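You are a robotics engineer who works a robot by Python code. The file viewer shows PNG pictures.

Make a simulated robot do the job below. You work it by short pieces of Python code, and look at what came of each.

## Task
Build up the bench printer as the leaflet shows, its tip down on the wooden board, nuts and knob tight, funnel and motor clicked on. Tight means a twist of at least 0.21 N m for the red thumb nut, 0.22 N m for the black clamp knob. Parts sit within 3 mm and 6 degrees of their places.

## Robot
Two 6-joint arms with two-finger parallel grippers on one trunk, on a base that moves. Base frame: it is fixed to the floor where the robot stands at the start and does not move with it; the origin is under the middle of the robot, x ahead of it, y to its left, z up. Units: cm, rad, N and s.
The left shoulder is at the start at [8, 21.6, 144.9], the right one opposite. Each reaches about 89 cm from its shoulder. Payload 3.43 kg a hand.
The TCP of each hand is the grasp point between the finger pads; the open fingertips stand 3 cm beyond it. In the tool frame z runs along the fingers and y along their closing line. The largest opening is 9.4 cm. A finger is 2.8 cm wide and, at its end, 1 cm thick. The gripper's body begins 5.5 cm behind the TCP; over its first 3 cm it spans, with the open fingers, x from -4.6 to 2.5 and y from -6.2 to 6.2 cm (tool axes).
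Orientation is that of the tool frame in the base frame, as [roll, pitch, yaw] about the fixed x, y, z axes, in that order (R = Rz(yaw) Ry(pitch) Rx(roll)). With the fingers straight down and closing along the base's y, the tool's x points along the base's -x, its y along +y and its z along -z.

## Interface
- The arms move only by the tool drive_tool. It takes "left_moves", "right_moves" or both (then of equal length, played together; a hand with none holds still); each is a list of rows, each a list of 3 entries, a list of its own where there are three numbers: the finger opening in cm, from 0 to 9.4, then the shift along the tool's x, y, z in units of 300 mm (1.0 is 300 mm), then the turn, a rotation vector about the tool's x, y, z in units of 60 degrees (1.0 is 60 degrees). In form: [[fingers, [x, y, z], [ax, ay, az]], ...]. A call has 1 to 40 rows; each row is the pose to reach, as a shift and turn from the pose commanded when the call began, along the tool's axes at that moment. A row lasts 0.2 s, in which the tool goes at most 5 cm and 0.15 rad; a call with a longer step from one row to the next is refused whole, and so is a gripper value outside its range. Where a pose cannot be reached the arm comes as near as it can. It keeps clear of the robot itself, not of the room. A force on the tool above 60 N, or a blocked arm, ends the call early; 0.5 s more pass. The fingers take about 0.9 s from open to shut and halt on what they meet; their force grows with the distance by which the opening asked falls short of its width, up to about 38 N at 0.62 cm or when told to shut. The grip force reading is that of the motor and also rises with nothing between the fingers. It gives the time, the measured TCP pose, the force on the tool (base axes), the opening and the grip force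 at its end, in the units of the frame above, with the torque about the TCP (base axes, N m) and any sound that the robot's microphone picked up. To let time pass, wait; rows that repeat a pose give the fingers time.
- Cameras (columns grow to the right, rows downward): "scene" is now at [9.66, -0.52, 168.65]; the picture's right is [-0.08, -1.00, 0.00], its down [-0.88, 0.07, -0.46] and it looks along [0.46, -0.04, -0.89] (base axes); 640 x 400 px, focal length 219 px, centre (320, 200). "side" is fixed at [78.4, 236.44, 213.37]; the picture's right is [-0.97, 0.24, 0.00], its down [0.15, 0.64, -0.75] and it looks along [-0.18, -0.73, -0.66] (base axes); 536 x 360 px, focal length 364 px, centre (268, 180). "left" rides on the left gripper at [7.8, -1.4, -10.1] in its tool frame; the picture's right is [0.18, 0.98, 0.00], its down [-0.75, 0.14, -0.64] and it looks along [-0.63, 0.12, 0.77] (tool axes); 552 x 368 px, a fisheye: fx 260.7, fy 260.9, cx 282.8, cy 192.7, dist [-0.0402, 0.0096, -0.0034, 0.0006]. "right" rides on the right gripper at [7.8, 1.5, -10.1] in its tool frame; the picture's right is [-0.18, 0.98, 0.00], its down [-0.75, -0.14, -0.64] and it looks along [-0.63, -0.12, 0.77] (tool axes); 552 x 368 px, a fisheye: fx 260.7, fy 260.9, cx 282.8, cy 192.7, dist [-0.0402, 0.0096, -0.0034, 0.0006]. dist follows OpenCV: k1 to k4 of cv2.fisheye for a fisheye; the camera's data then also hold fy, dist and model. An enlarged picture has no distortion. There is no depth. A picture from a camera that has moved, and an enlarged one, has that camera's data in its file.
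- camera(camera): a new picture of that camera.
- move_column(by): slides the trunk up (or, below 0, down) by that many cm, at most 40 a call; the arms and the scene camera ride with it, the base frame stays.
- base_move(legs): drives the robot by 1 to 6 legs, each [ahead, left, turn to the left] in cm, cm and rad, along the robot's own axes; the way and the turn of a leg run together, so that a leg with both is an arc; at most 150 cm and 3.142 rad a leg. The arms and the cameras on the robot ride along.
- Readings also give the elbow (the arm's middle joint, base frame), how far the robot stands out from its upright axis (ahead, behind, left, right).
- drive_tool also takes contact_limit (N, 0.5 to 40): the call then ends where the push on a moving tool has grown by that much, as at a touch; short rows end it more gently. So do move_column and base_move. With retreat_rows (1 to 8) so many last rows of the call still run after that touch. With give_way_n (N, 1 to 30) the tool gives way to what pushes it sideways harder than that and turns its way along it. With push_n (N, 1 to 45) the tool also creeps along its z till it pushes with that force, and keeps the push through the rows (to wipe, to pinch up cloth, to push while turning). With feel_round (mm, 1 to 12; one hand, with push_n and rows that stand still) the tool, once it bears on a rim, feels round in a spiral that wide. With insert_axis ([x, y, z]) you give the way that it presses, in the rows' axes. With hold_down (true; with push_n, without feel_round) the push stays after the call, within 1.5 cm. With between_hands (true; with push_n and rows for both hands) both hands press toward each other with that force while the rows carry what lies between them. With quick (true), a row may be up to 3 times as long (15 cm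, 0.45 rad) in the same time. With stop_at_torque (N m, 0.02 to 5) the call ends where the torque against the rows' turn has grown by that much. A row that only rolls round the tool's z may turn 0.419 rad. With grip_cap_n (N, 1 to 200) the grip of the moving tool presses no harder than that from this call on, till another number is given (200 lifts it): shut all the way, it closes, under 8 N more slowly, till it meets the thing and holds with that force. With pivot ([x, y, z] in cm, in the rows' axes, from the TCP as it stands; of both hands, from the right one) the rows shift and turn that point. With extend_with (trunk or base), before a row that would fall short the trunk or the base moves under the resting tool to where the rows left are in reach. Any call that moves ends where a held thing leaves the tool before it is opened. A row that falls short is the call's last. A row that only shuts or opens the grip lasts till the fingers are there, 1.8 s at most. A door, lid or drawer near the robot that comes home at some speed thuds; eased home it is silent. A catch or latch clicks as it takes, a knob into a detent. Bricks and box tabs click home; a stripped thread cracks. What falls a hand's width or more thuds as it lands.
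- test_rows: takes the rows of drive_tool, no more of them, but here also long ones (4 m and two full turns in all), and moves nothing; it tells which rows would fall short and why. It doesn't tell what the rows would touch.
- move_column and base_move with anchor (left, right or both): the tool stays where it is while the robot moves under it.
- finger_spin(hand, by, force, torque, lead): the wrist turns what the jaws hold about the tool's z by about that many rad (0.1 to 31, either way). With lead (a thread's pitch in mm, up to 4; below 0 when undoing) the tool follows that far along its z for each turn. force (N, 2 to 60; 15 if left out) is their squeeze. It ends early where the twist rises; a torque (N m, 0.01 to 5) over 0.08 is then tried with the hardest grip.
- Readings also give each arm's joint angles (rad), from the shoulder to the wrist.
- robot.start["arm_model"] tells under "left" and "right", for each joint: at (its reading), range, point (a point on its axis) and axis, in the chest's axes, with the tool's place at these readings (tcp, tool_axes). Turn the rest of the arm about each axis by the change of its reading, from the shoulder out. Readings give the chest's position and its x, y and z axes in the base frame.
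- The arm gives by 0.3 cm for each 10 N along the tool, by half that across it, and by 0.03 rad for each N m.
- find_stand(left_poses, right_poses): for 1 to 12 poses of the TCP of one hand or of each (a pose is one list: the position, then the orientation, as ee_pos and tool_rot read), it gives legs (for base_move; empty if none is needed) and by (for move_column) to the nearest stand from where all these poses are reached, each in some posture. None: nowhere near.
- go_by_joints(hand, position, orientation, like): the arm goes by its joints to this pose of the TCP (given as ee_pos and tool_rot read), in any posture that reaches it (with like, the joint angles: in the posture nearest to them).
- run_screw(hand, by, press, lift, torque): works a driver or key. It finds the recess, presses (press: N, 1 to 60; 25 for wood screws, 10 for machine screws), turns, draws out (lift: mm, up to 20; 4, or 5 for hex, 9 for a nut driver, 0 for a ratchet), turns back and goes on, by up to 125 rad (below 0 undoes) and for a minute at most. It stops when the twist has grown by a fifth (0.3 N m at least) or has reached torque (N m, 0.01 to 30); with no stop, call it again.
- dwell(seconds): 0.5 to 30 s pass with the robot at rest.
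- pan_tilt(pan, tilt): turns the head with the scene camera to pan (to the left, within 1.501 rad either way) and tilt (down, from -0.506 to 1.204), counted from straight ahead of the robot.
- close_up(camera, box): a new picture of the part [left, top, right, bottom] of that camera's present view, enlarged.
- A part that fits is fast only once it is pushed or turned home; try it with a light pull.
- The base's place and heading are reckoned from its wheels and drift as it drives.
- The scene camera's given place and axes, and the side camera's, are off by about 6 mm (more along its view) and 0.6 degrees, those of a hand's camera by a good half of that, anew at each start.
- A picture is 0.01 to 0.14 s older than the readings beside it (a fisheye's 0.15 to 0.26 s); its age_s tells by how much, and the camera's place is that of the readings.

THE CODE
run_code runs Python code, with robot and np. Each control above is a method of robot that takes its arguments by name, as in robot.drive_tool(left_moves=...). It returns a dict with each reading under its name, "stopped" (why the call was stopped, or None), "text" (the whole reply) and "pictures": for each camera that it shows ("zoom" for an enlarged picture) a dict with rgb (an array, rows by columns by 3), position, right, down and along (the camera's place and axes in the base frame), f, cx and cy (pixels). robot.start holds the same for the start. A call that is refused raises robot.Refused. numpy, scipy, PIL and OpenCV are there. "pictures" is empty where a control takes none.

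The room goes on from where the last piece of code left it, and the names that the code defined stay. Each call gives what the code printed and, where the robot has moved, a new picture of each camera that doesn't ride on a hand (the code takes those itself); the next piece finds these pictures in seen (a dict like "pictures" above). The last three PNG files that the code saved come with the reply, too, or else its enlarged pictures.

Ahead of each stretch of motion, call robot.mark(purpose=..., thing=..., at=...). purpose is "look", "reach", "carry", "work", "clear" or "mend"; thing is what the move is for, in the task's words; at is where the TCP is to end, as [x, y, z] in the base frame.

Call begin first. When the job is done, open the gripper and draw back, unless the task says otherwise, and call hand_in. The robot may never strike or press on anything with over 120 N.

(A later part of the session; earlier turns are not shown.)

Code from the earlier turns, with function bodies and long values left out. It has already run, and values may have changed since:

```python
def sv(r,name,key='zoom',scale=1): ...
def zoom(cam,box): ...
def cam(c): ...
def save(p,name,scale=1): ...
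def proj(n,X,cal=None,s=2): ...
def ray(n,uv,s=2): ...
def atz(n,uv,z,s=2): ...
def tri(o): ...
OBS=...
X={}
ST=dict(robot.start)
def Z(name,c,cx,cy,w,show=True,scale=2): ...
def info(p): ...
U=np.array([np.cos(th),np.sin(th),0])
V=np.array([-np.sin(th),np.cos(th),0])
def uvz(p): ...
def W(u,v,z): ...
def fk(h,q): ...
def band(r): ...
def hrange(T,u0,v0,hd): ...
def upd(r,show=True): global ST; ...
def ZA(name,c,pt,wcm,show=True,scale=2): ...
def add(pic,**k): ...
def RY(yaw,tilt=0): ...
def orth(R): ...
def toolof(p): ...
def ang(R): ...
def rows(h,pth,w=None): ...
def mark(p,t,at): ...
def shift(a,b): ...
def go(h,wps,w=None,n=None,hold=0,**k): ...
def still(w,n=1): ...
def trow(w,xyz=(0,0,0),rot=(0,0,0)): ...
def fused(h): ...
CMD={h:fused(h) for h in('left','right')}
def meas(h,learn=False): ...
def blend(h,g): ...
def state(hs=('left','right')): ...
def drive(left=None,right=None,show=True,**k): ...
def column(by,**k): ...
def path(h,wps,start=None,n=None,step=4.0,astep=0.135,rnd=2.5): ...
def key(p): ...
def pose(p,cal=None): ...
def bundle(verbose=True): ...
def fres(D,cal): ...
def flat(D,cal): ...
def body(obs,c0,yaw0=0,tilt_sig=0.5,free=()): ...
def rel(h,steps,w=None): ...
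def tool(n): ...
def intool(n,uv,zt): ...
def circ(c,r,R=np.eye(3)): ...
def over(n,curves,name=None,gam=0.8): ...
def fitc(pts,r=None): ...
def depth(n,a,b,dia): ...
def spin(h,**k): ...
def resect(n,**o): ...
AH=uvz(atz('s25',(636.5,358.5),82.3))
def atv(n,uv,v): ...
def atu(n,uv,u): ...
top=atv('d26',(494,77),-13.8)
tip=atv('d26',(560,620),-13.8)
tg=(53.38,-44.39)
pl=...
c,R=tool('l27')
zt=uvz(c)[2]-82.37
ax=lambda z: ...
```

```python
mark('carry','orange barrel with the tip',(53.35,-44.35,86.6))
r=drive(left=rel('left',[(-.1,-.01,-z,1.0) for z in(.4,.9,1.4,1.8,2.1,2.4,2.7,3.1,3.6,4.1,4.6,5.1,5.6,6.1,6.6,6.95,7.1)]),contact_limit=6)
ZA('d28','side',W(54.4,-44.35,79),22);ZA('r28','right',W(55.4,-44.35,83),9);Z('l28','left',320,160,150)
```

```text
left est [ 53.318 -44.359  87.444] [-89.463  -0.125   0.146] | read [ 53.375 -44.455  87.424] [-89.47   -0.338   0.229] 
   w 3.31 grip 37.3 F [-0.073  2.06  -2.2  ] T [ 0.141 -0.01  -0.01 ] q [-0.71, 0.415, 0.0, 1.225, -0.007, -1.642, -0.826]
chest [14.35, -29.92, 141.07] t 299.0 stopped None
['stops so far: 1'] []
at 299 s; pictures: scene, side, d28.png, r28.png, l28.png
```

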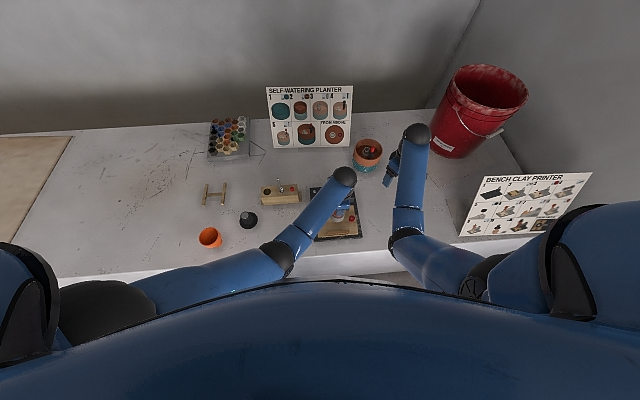

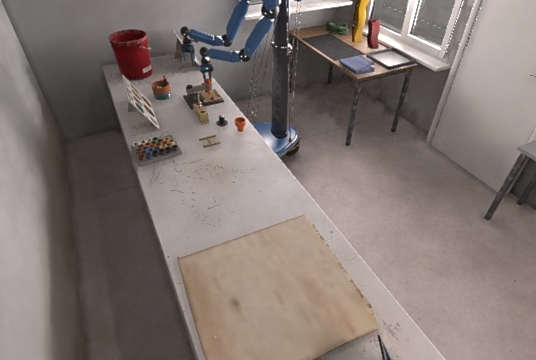

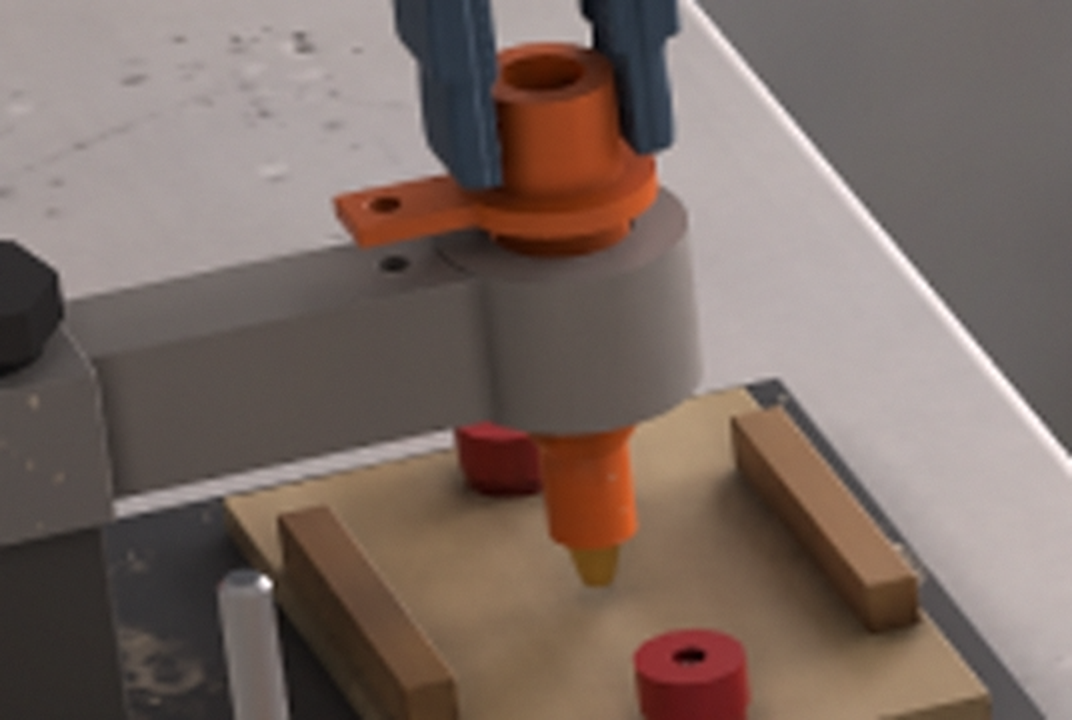

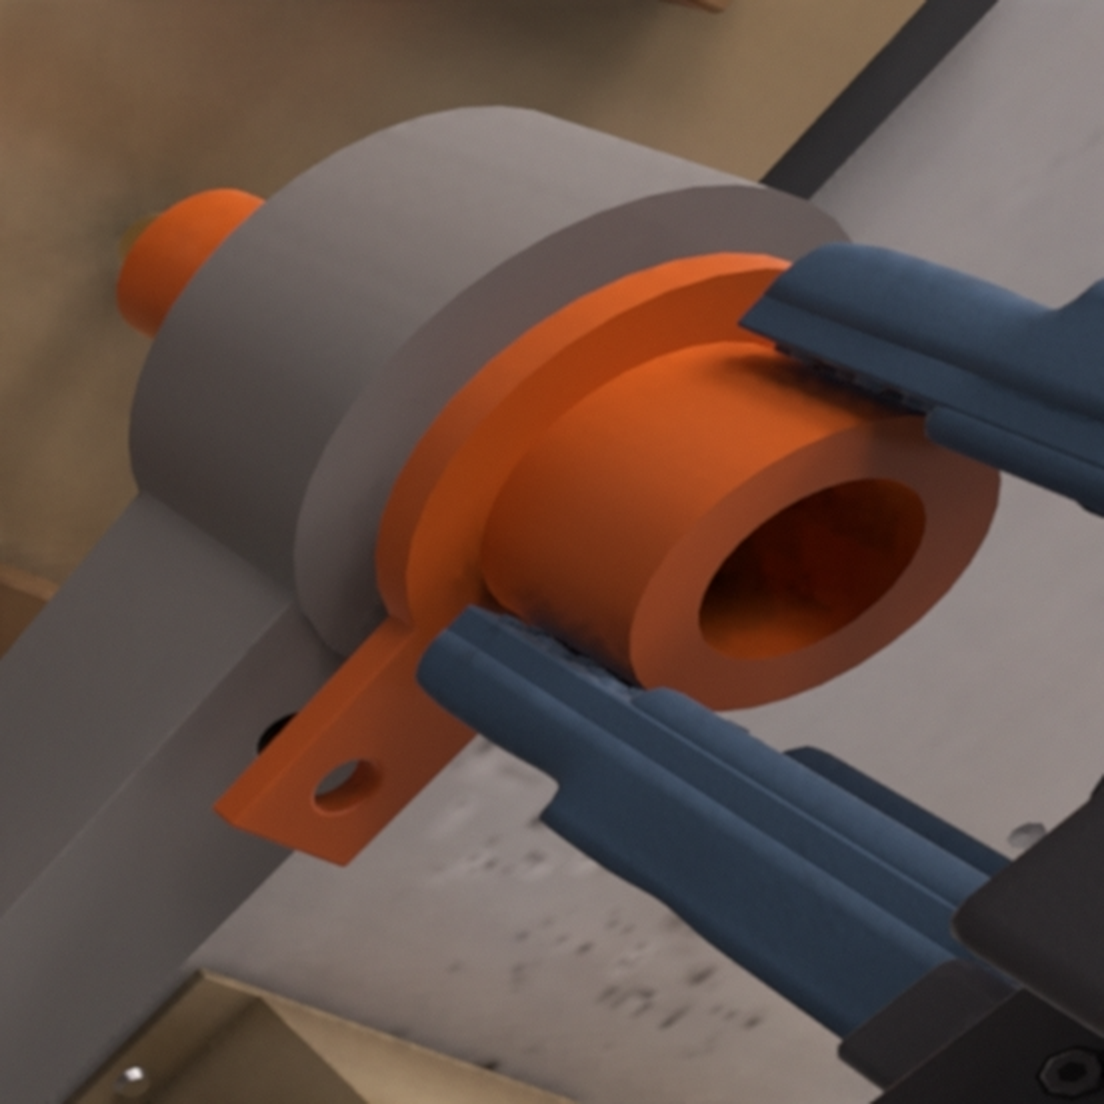

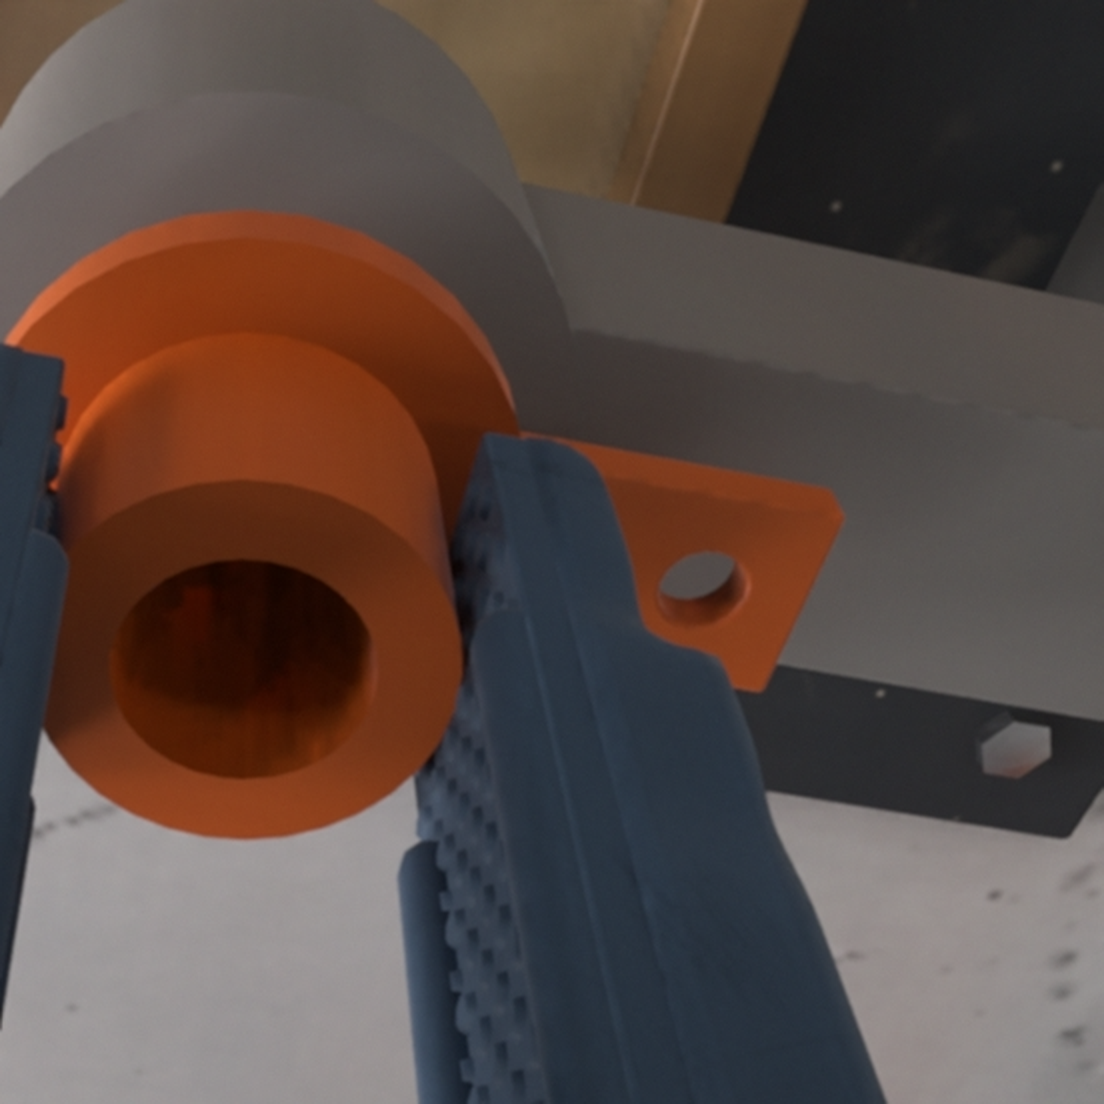

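```python
def dirn(n,a,b,z):
    p,q=intool(n,a,z),intool(n,b,z);d=q-p;return p,q,round(np.degrees(np.arctan2(d[0],d[1])),2)
print(dirn('l28',(777,664),(1104,721),5.13));print(dirn('l28',(573,333),(1104,430),5.13));print(dirn('l28',(527,184),(1104,303),8.2))
print(dirn('l28',(523,432),(831,490),4.05));print(dirn('l28',(762,692),(845,517),3.55))
print(intool('l28',(704,588),3.55),fitc([intool('l28',q,3.55) for q in[(75,420),(150,352),(250,333),(350,358),(420,428)]]),fitc([intool('l28',q,.95) for q in[(111,668),(245,559),(378,665),(245,779)]]))
print(uvz(atz('r27',(132,822),82.3)),uvz(atz('r28',(349,787),83.9)),fitc([uvz(atz('r28',q,86.5)) for q in[(698,620),(880,478),(926,520),(750,660),(780,508),(860,615)]]),fitc([uvz(atz('r27',q,82.37)) for q in[(235,640),(440,460),(508,520),(300,693),(320,507)]]))
```

```text
(array([-1.674,  6.038,  5.13 ]), array([-1.72 ,  9.854,  5.13 ]), np.float64(-0.69))
(array([1.497, 2.768, 5.13 ]), array([1.51 , 8.108, 5.13 ]), np.float64(0.13))
(array([1.779, 2.628, 8.2  ]), array([1.713, 9.28 , 8.2  ]), np.float64(-0.57))
(array([0.945, 2.315, 4.05 ]), array([0.912, 5.261, 4.05 ]), np.float64(-0.65))
(array([-1.047,  5.24 ,  3.55 ]), array([0.915, 5.255, 3.55 ]), np.float64(89.59))
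[-0.03   4.275  3.55 ] [-0.084 -0.021  1.742  0.007] [ 0.016 -0.028  1.032  0.001]
[ 57.613 -44.17   82.3  ] [ 57.603 -44.406  83.9  ] [ 53.293 -44.55    1.047   0.009] [ 53.318 -44.087   1.758   0.008]
at 299 s; pictures: none, as the robot has not moved
```

```python
r=drive(left=rel('left',[(0.01,.04,-z) for z in(.15,.3,.45,.55,.65,.75,.85,.95,1.05,1.15,1.25,1.35,1.45)]),contact_limit=6)
ZA('d29','side',W(54.4,-44.35,79),20);ZA('r29','right',W(55.4,-44.35,83),9);Z('l29','left',320,160,150)
```

```text
left est [ 53.436 -44.342  87.025] [-89.478   0.02    0.001] | read [ 53.436 -44.342  87.025] [-89.478   0.02    0.001] 
   w 3.31 grip 37.3 F [-1.222 -0.456  0.9  ] T [0.001 0.051 0.02 ] q [-0.705, 0.414, 0.0, 1.213, 0.0, -1.625, -0.831]
chest [14.33, -29.95, 141.07] t 300.9 stopped stopped in row 7 (left hand): the force on the tool changed by as much as was asked; the commanded pose now lies on the row's line, as far along as the tool got
['stops so far: 1', "stopped in row 7 (left hand): the force on the tool changed by as much as was asked; the commanded pose now lies on the row's line, as far along as the tool got"] []
at 301 s; pictures: scene, side, d29.png, r29.png, l29.png
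```

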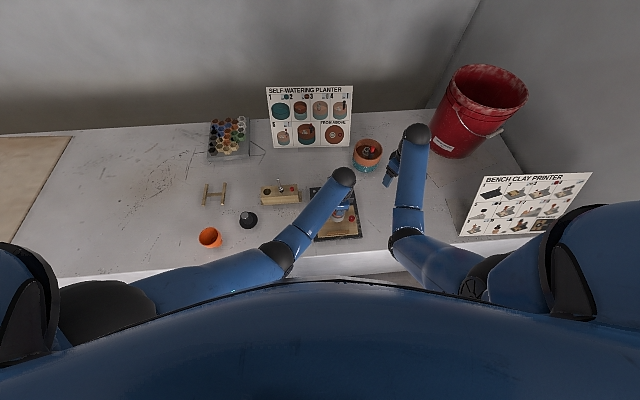

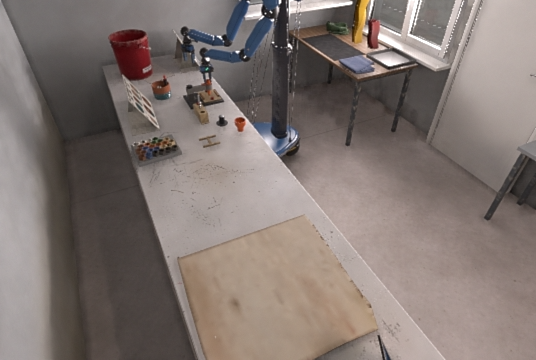

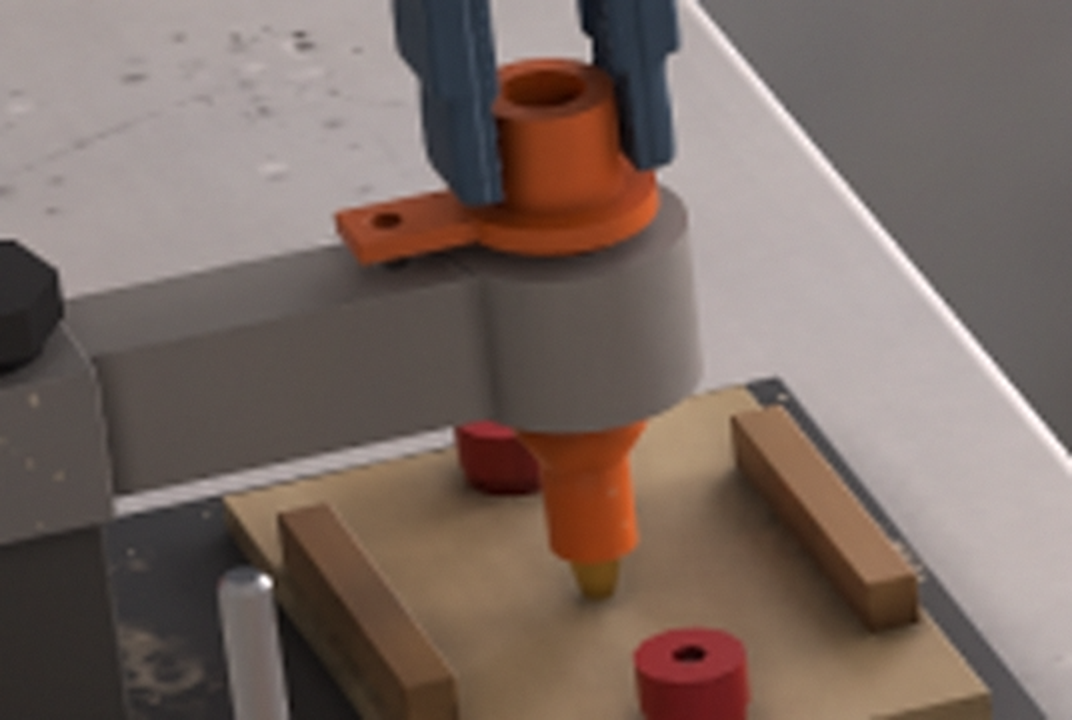

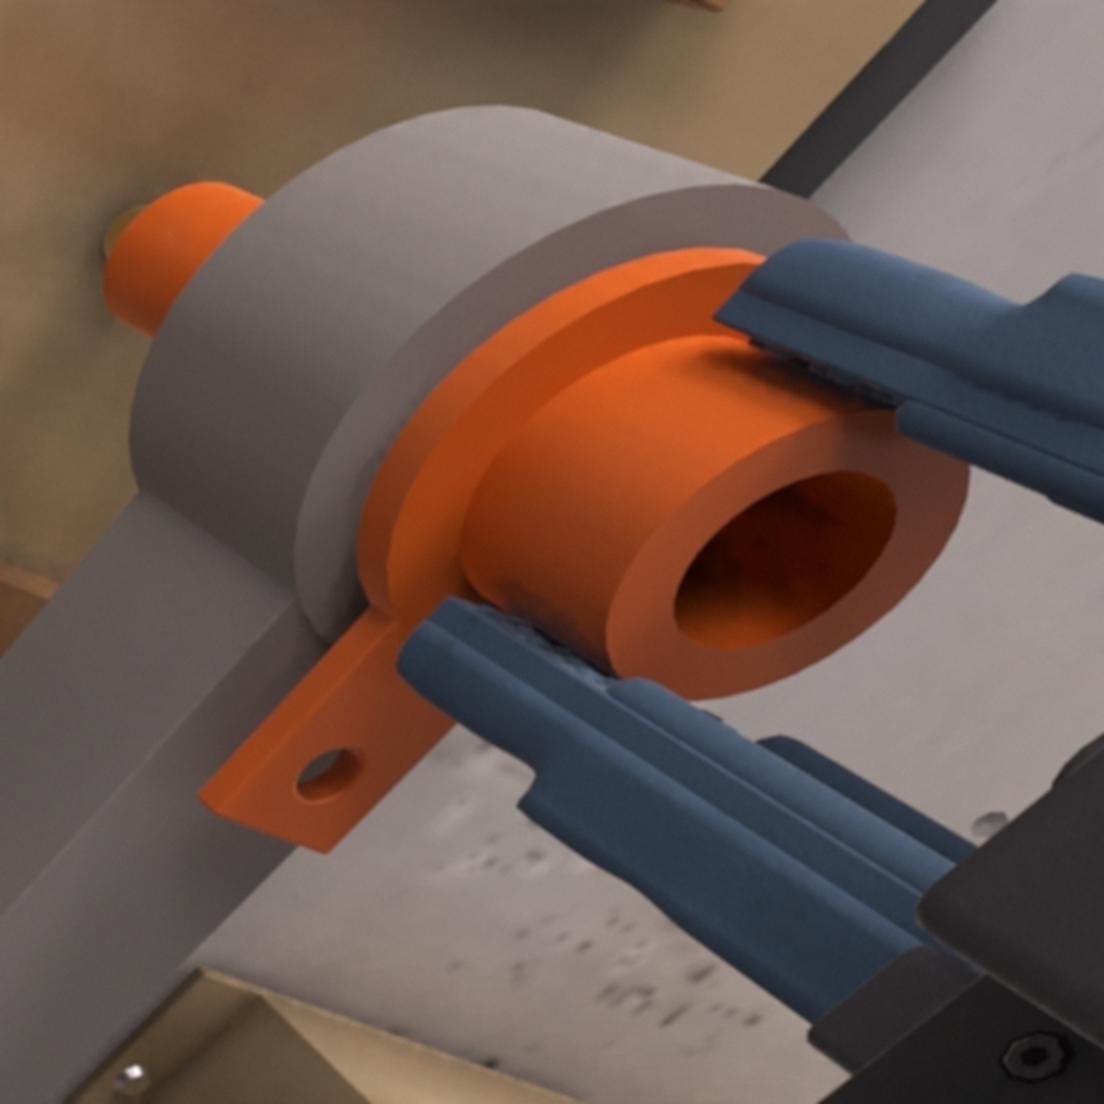

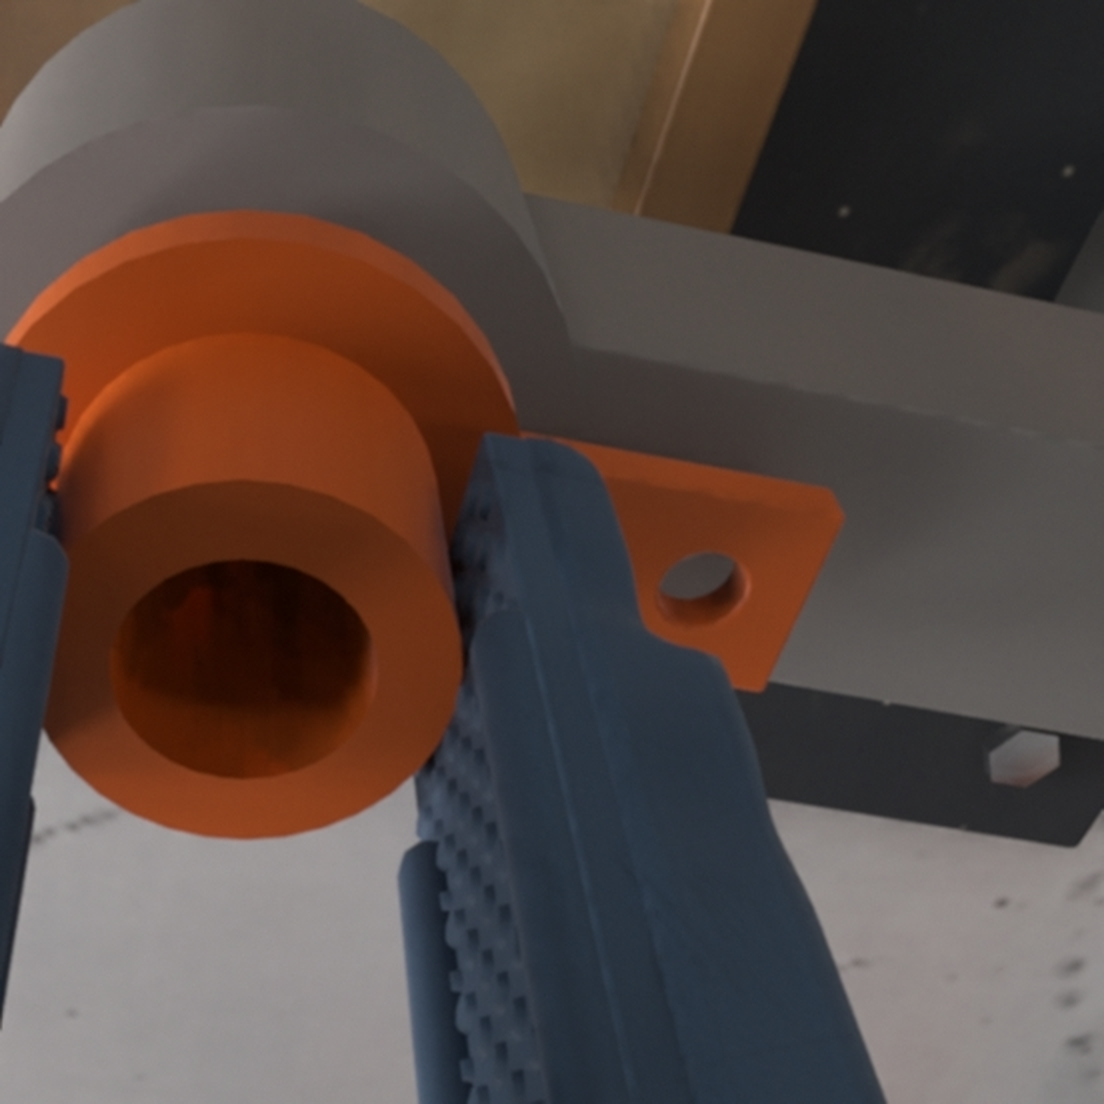

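```python
print(atv('d29',(596,594),-44.33),atv('d29',(548,88),-44.33),atv('d29',(385,220),-44.37))
mark('clear','orange barrel with the tip',(53.4,-44.35,87));drive(left=still(5.0),show=False)
mark('reach','red pin',(68.44,-25.46,80.65))
go('left',[((53.4,-44.34,91.2),RY(-89.5)),((66,-28,90),None),((68.44,-25.46,88),RY(-90)),((68.44,-25.46,84),RY(-90))],rnd=1.2)
Z('l30','left',283,140,200);ZA('d30','side',W(68.4,-23,85),26);ZA('s30','scene',W(56,-44.35,83.5),14)
```

```text
[ 53.556 -44.33   72.417] [ 53.316 -44.33   85.947] [ 57.747 -44.37   83.418]
left est [ 68.462 -25.444  84.018] [-89.985  -0.138  -0.056] | read [ 68.484 -25.428  84.035] [-89.97   -0.276  -0.111] 
   w 5.01 grip 0.0 F [-0.501 -0.916  0.3  ] T [ 0.016  0.027 -0.02 ] q [-0.244, 0.595, 0.0, 0.817, -0.003, -1.415, -1.299]
chest [14.33, -29.94, 141.07] t 304.4 stopped None
['stops so far: 1'] []
at 304 s; pictures: scene, side, l30.png, d30.png, s30.png
```

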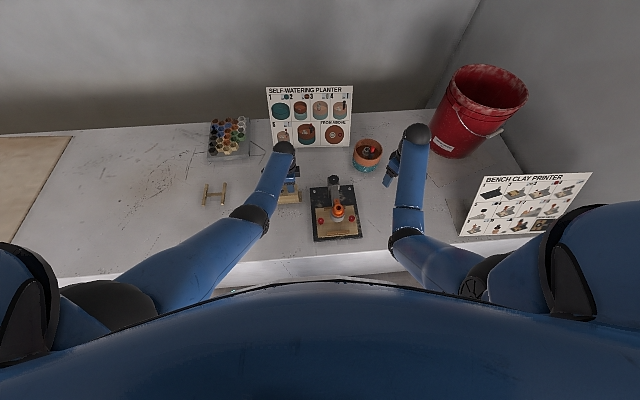

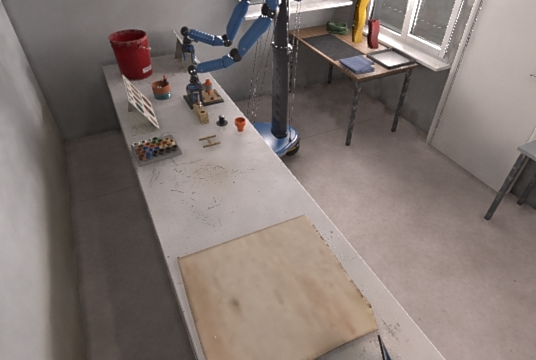

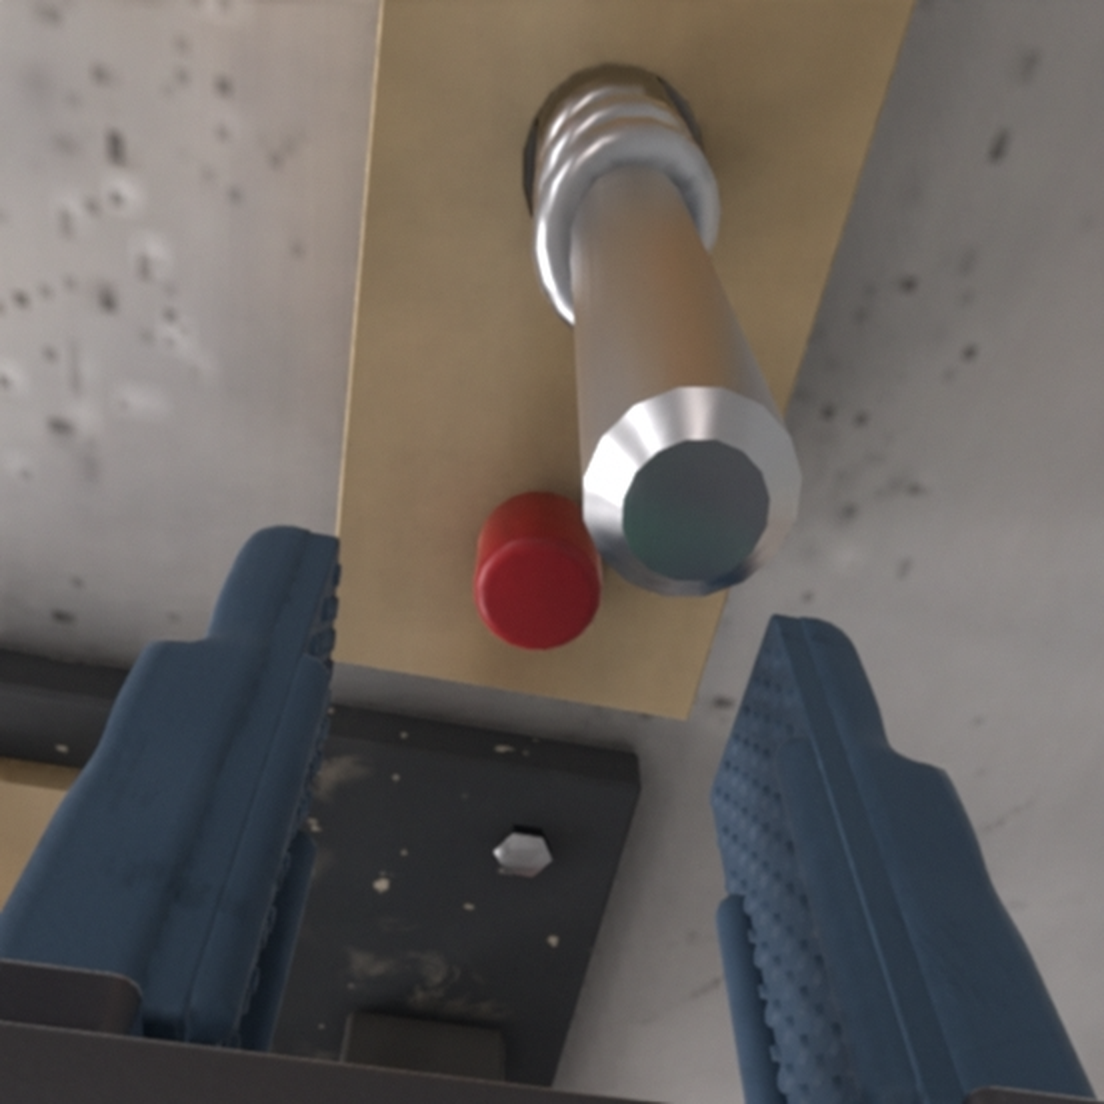

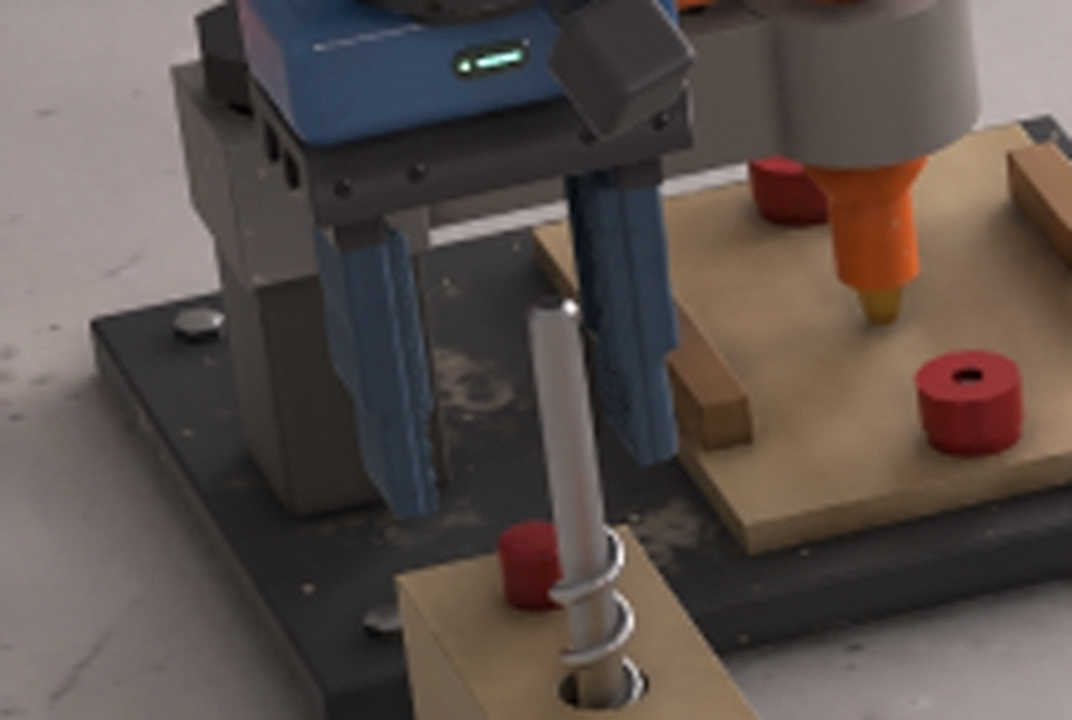

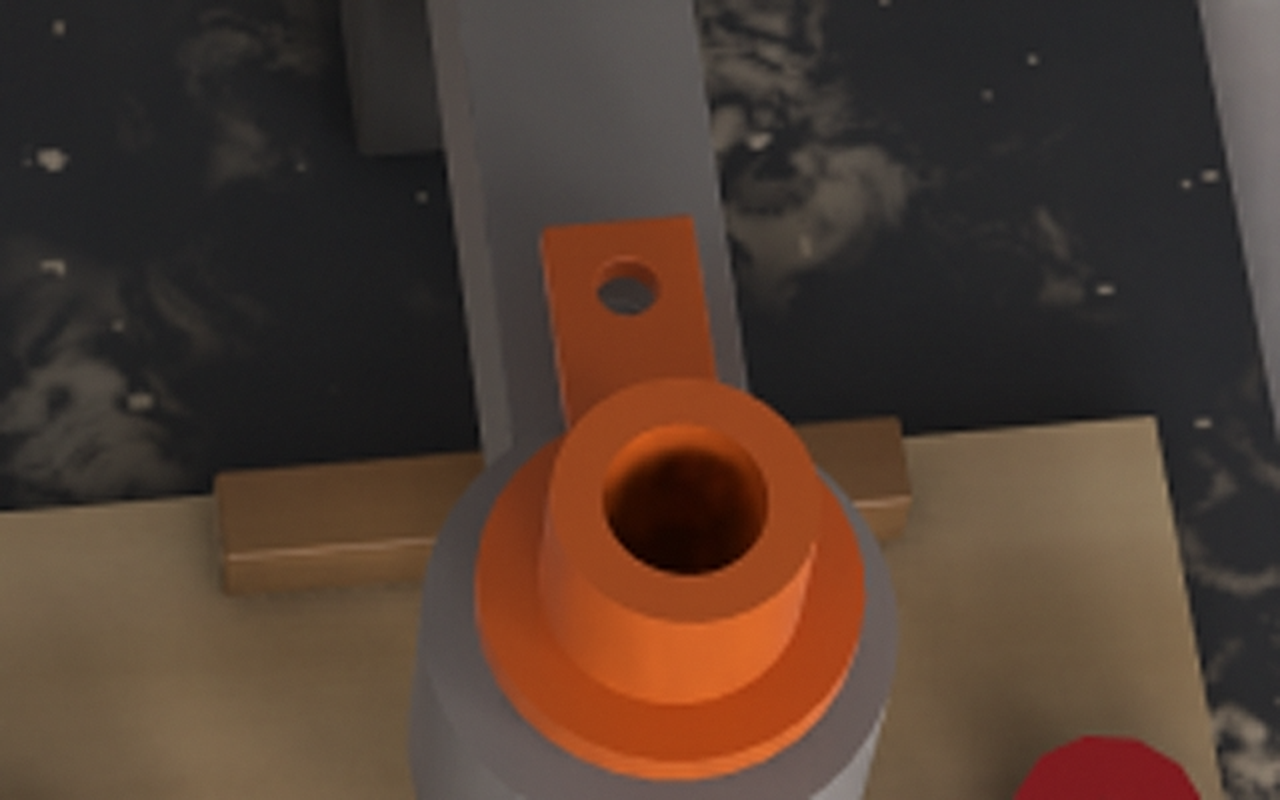

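```python
resect('l30',rFR=(688,720),sp1=(381,885),sp11=(553,941),boltL=(523,855),auger=(696,510))
c,R=tool('l30');zt=uvz(c)[2]-78.85
pc=fitc([intool('l30',q,zt) for q in[(474,590),(537,539),(600,590),(537,649)]]);print(zt,pc,(X['pin']-c)@R, uvz(X['rNR']),uvz(X['rFR']),uvz(X['pin']))
resect('s30',sp1=(52,159))
TH=uvz(atz('s30',(627.5,285.5),83.42));print(TH,AH,uvz(atz('s30',(685,499.5),86.0)),fitc([uvz(atz('s30',q,83.42)) for q in[(596,285),(627,256),(659,285),(628,315)]]))
dz=uvz(c)[2]-80.65
drive(left=[trow(4.0,(pc[0],pc[1],z*dz)) for z in(.2,.55,.85,.98,1)],contact_limit=6)
Z('l31','left',283,150,150);ZA('d31','side',W(68.4,-23,83),26)
```

```text
l30 [ 0.016 -0.037  0.027] [-0.081  0.016  0.003] res [ 0.5 -1.6  0.7  0.  -1.1  0.1 -0.3  1.4 -0.   0.2]
  tool [ 68.521 -25.466  84.016] [-89.981  -0.189  -0.164]
5.166448345907028 [-0.005 -0.067  0.86   0.022] [-0.006 -0.067  5.106] [ 65.521 -27.888  77.343] [ 71.437 -27.929  77.306] [ 68.44  -25.455  78.911]
s30 [0.002 0.001 0.001] [ 0.008 -0.011  0.003] res [-0. -0.]
[ 57.753 -44.422  83.42 ] [ 57.68 -44.37  82.3 ] [ 53.419 -44.402  86.   ] [ 57.754 -44.423   0.424   0.01 ]
left est [ 68.385 -25.441  80.641] [-89.989  -0.163  -0.067] | read [ 68.368 -25.442  80.611] [-90.002  -0.237  -0.099] 
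   w 4.03 grip 0.1 F [-0.252  0.258  0.   ] T [0.004 0.02  0.06 ] q [-0.244, 0.66, 0.0, 0.585, -0.003, -1.248, -1.299]
chest [14.36, -29.96, 141.07] t 306.4 stopped None
['stops so far: 1'] []
at 306 s; pictures: scene, side, l31.png, d31.png
```

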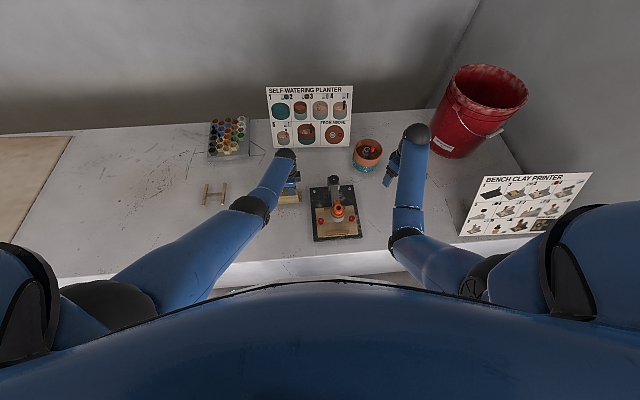

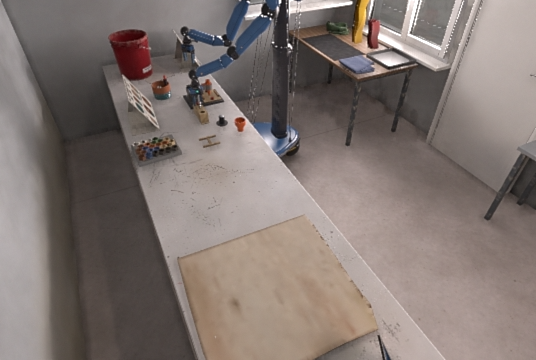

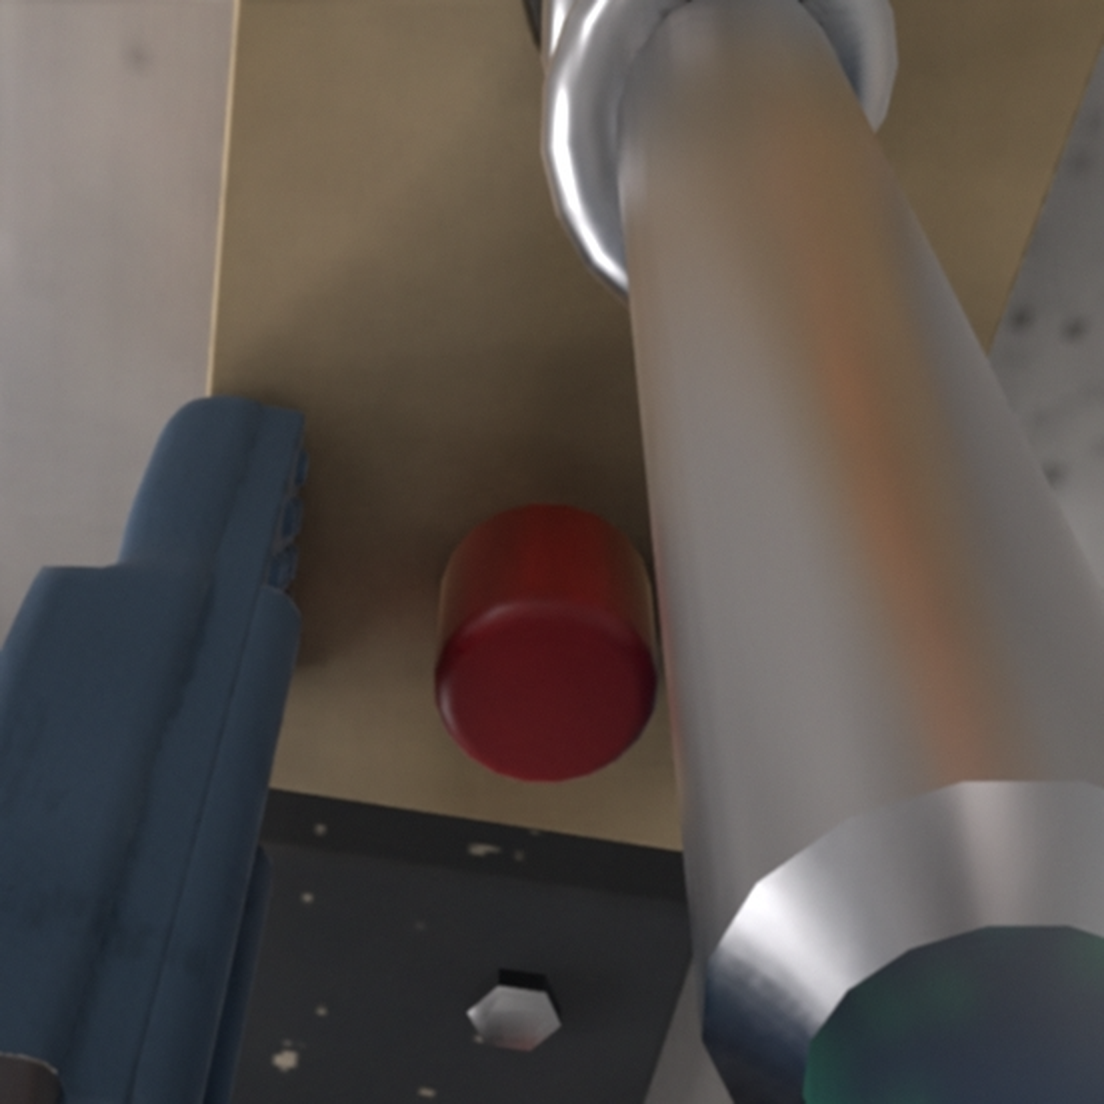

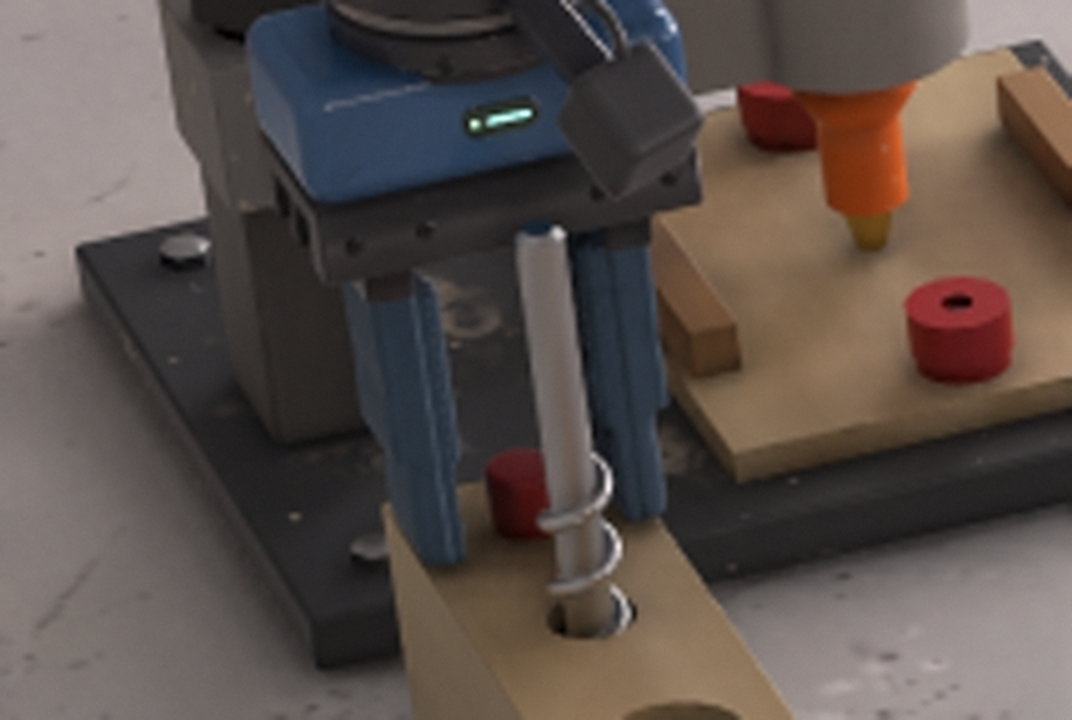

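```python
print(fitc([intool('l31',q,1.8) for q in[(434,685),(545,601),(657,685),(545,781)]]))
drive(left=[trow(3,(0,.06,0)),trow(0,(0,.06,0))])
mark('carry','red pin',(57.7,-44.4,86.8))
if 1.4<ST['left_gripper_width']<1.95:
    c=uvz(CMD['left'][0]);go('left',[((c[0],c[1],88.6),CMD['left'][1])],n=7)
    Z('l32','left',283,150,150);ZA('d32','side',W(68.4,-25.4,84),18);ZA('s32','scene',W(68.4,-25.4,84),14)
```

```text
[-0.1    0.099  0.881  0.018]
left est [ 68.428 -25.454  80.618] [-89.987  -0.187  -0.074] | read [ 68.374 -25.494  80.548] [-89.98   -0.26   -0.096] 
   w 1.59 grip 37.8 F [0.216 0.056 0.1  ] T [-0.045 -0.021  0.04 ] q [-0.244, 0.667, 0.0, 0.572, -0.003, -1.243, -1.299]
chest [14.35, -29.96, 141.07] t 307.6 stopped None
['stops so far: 1'] []
left est [ 68.42  -25.434  88.612] [-89.984  -0.199  -0.074] | read [ 68.395 -25.374  88.647] [-89.977  -0.235  -0.072] 
   w 1.59 grip 38.1 F [ 0.67   0.267 -0.4  ] T [0.   0.   0.01] q [-0.244, 0.553, 0.0, 1.037, -0.003, -1.592, -1.3]
chest [14.34, -29.95, 141.07] t 309.2 stopped None
['stops so far: 1'] []
at 309 s; pictures: scene, side, l32.png, d32.png, s32.png
```

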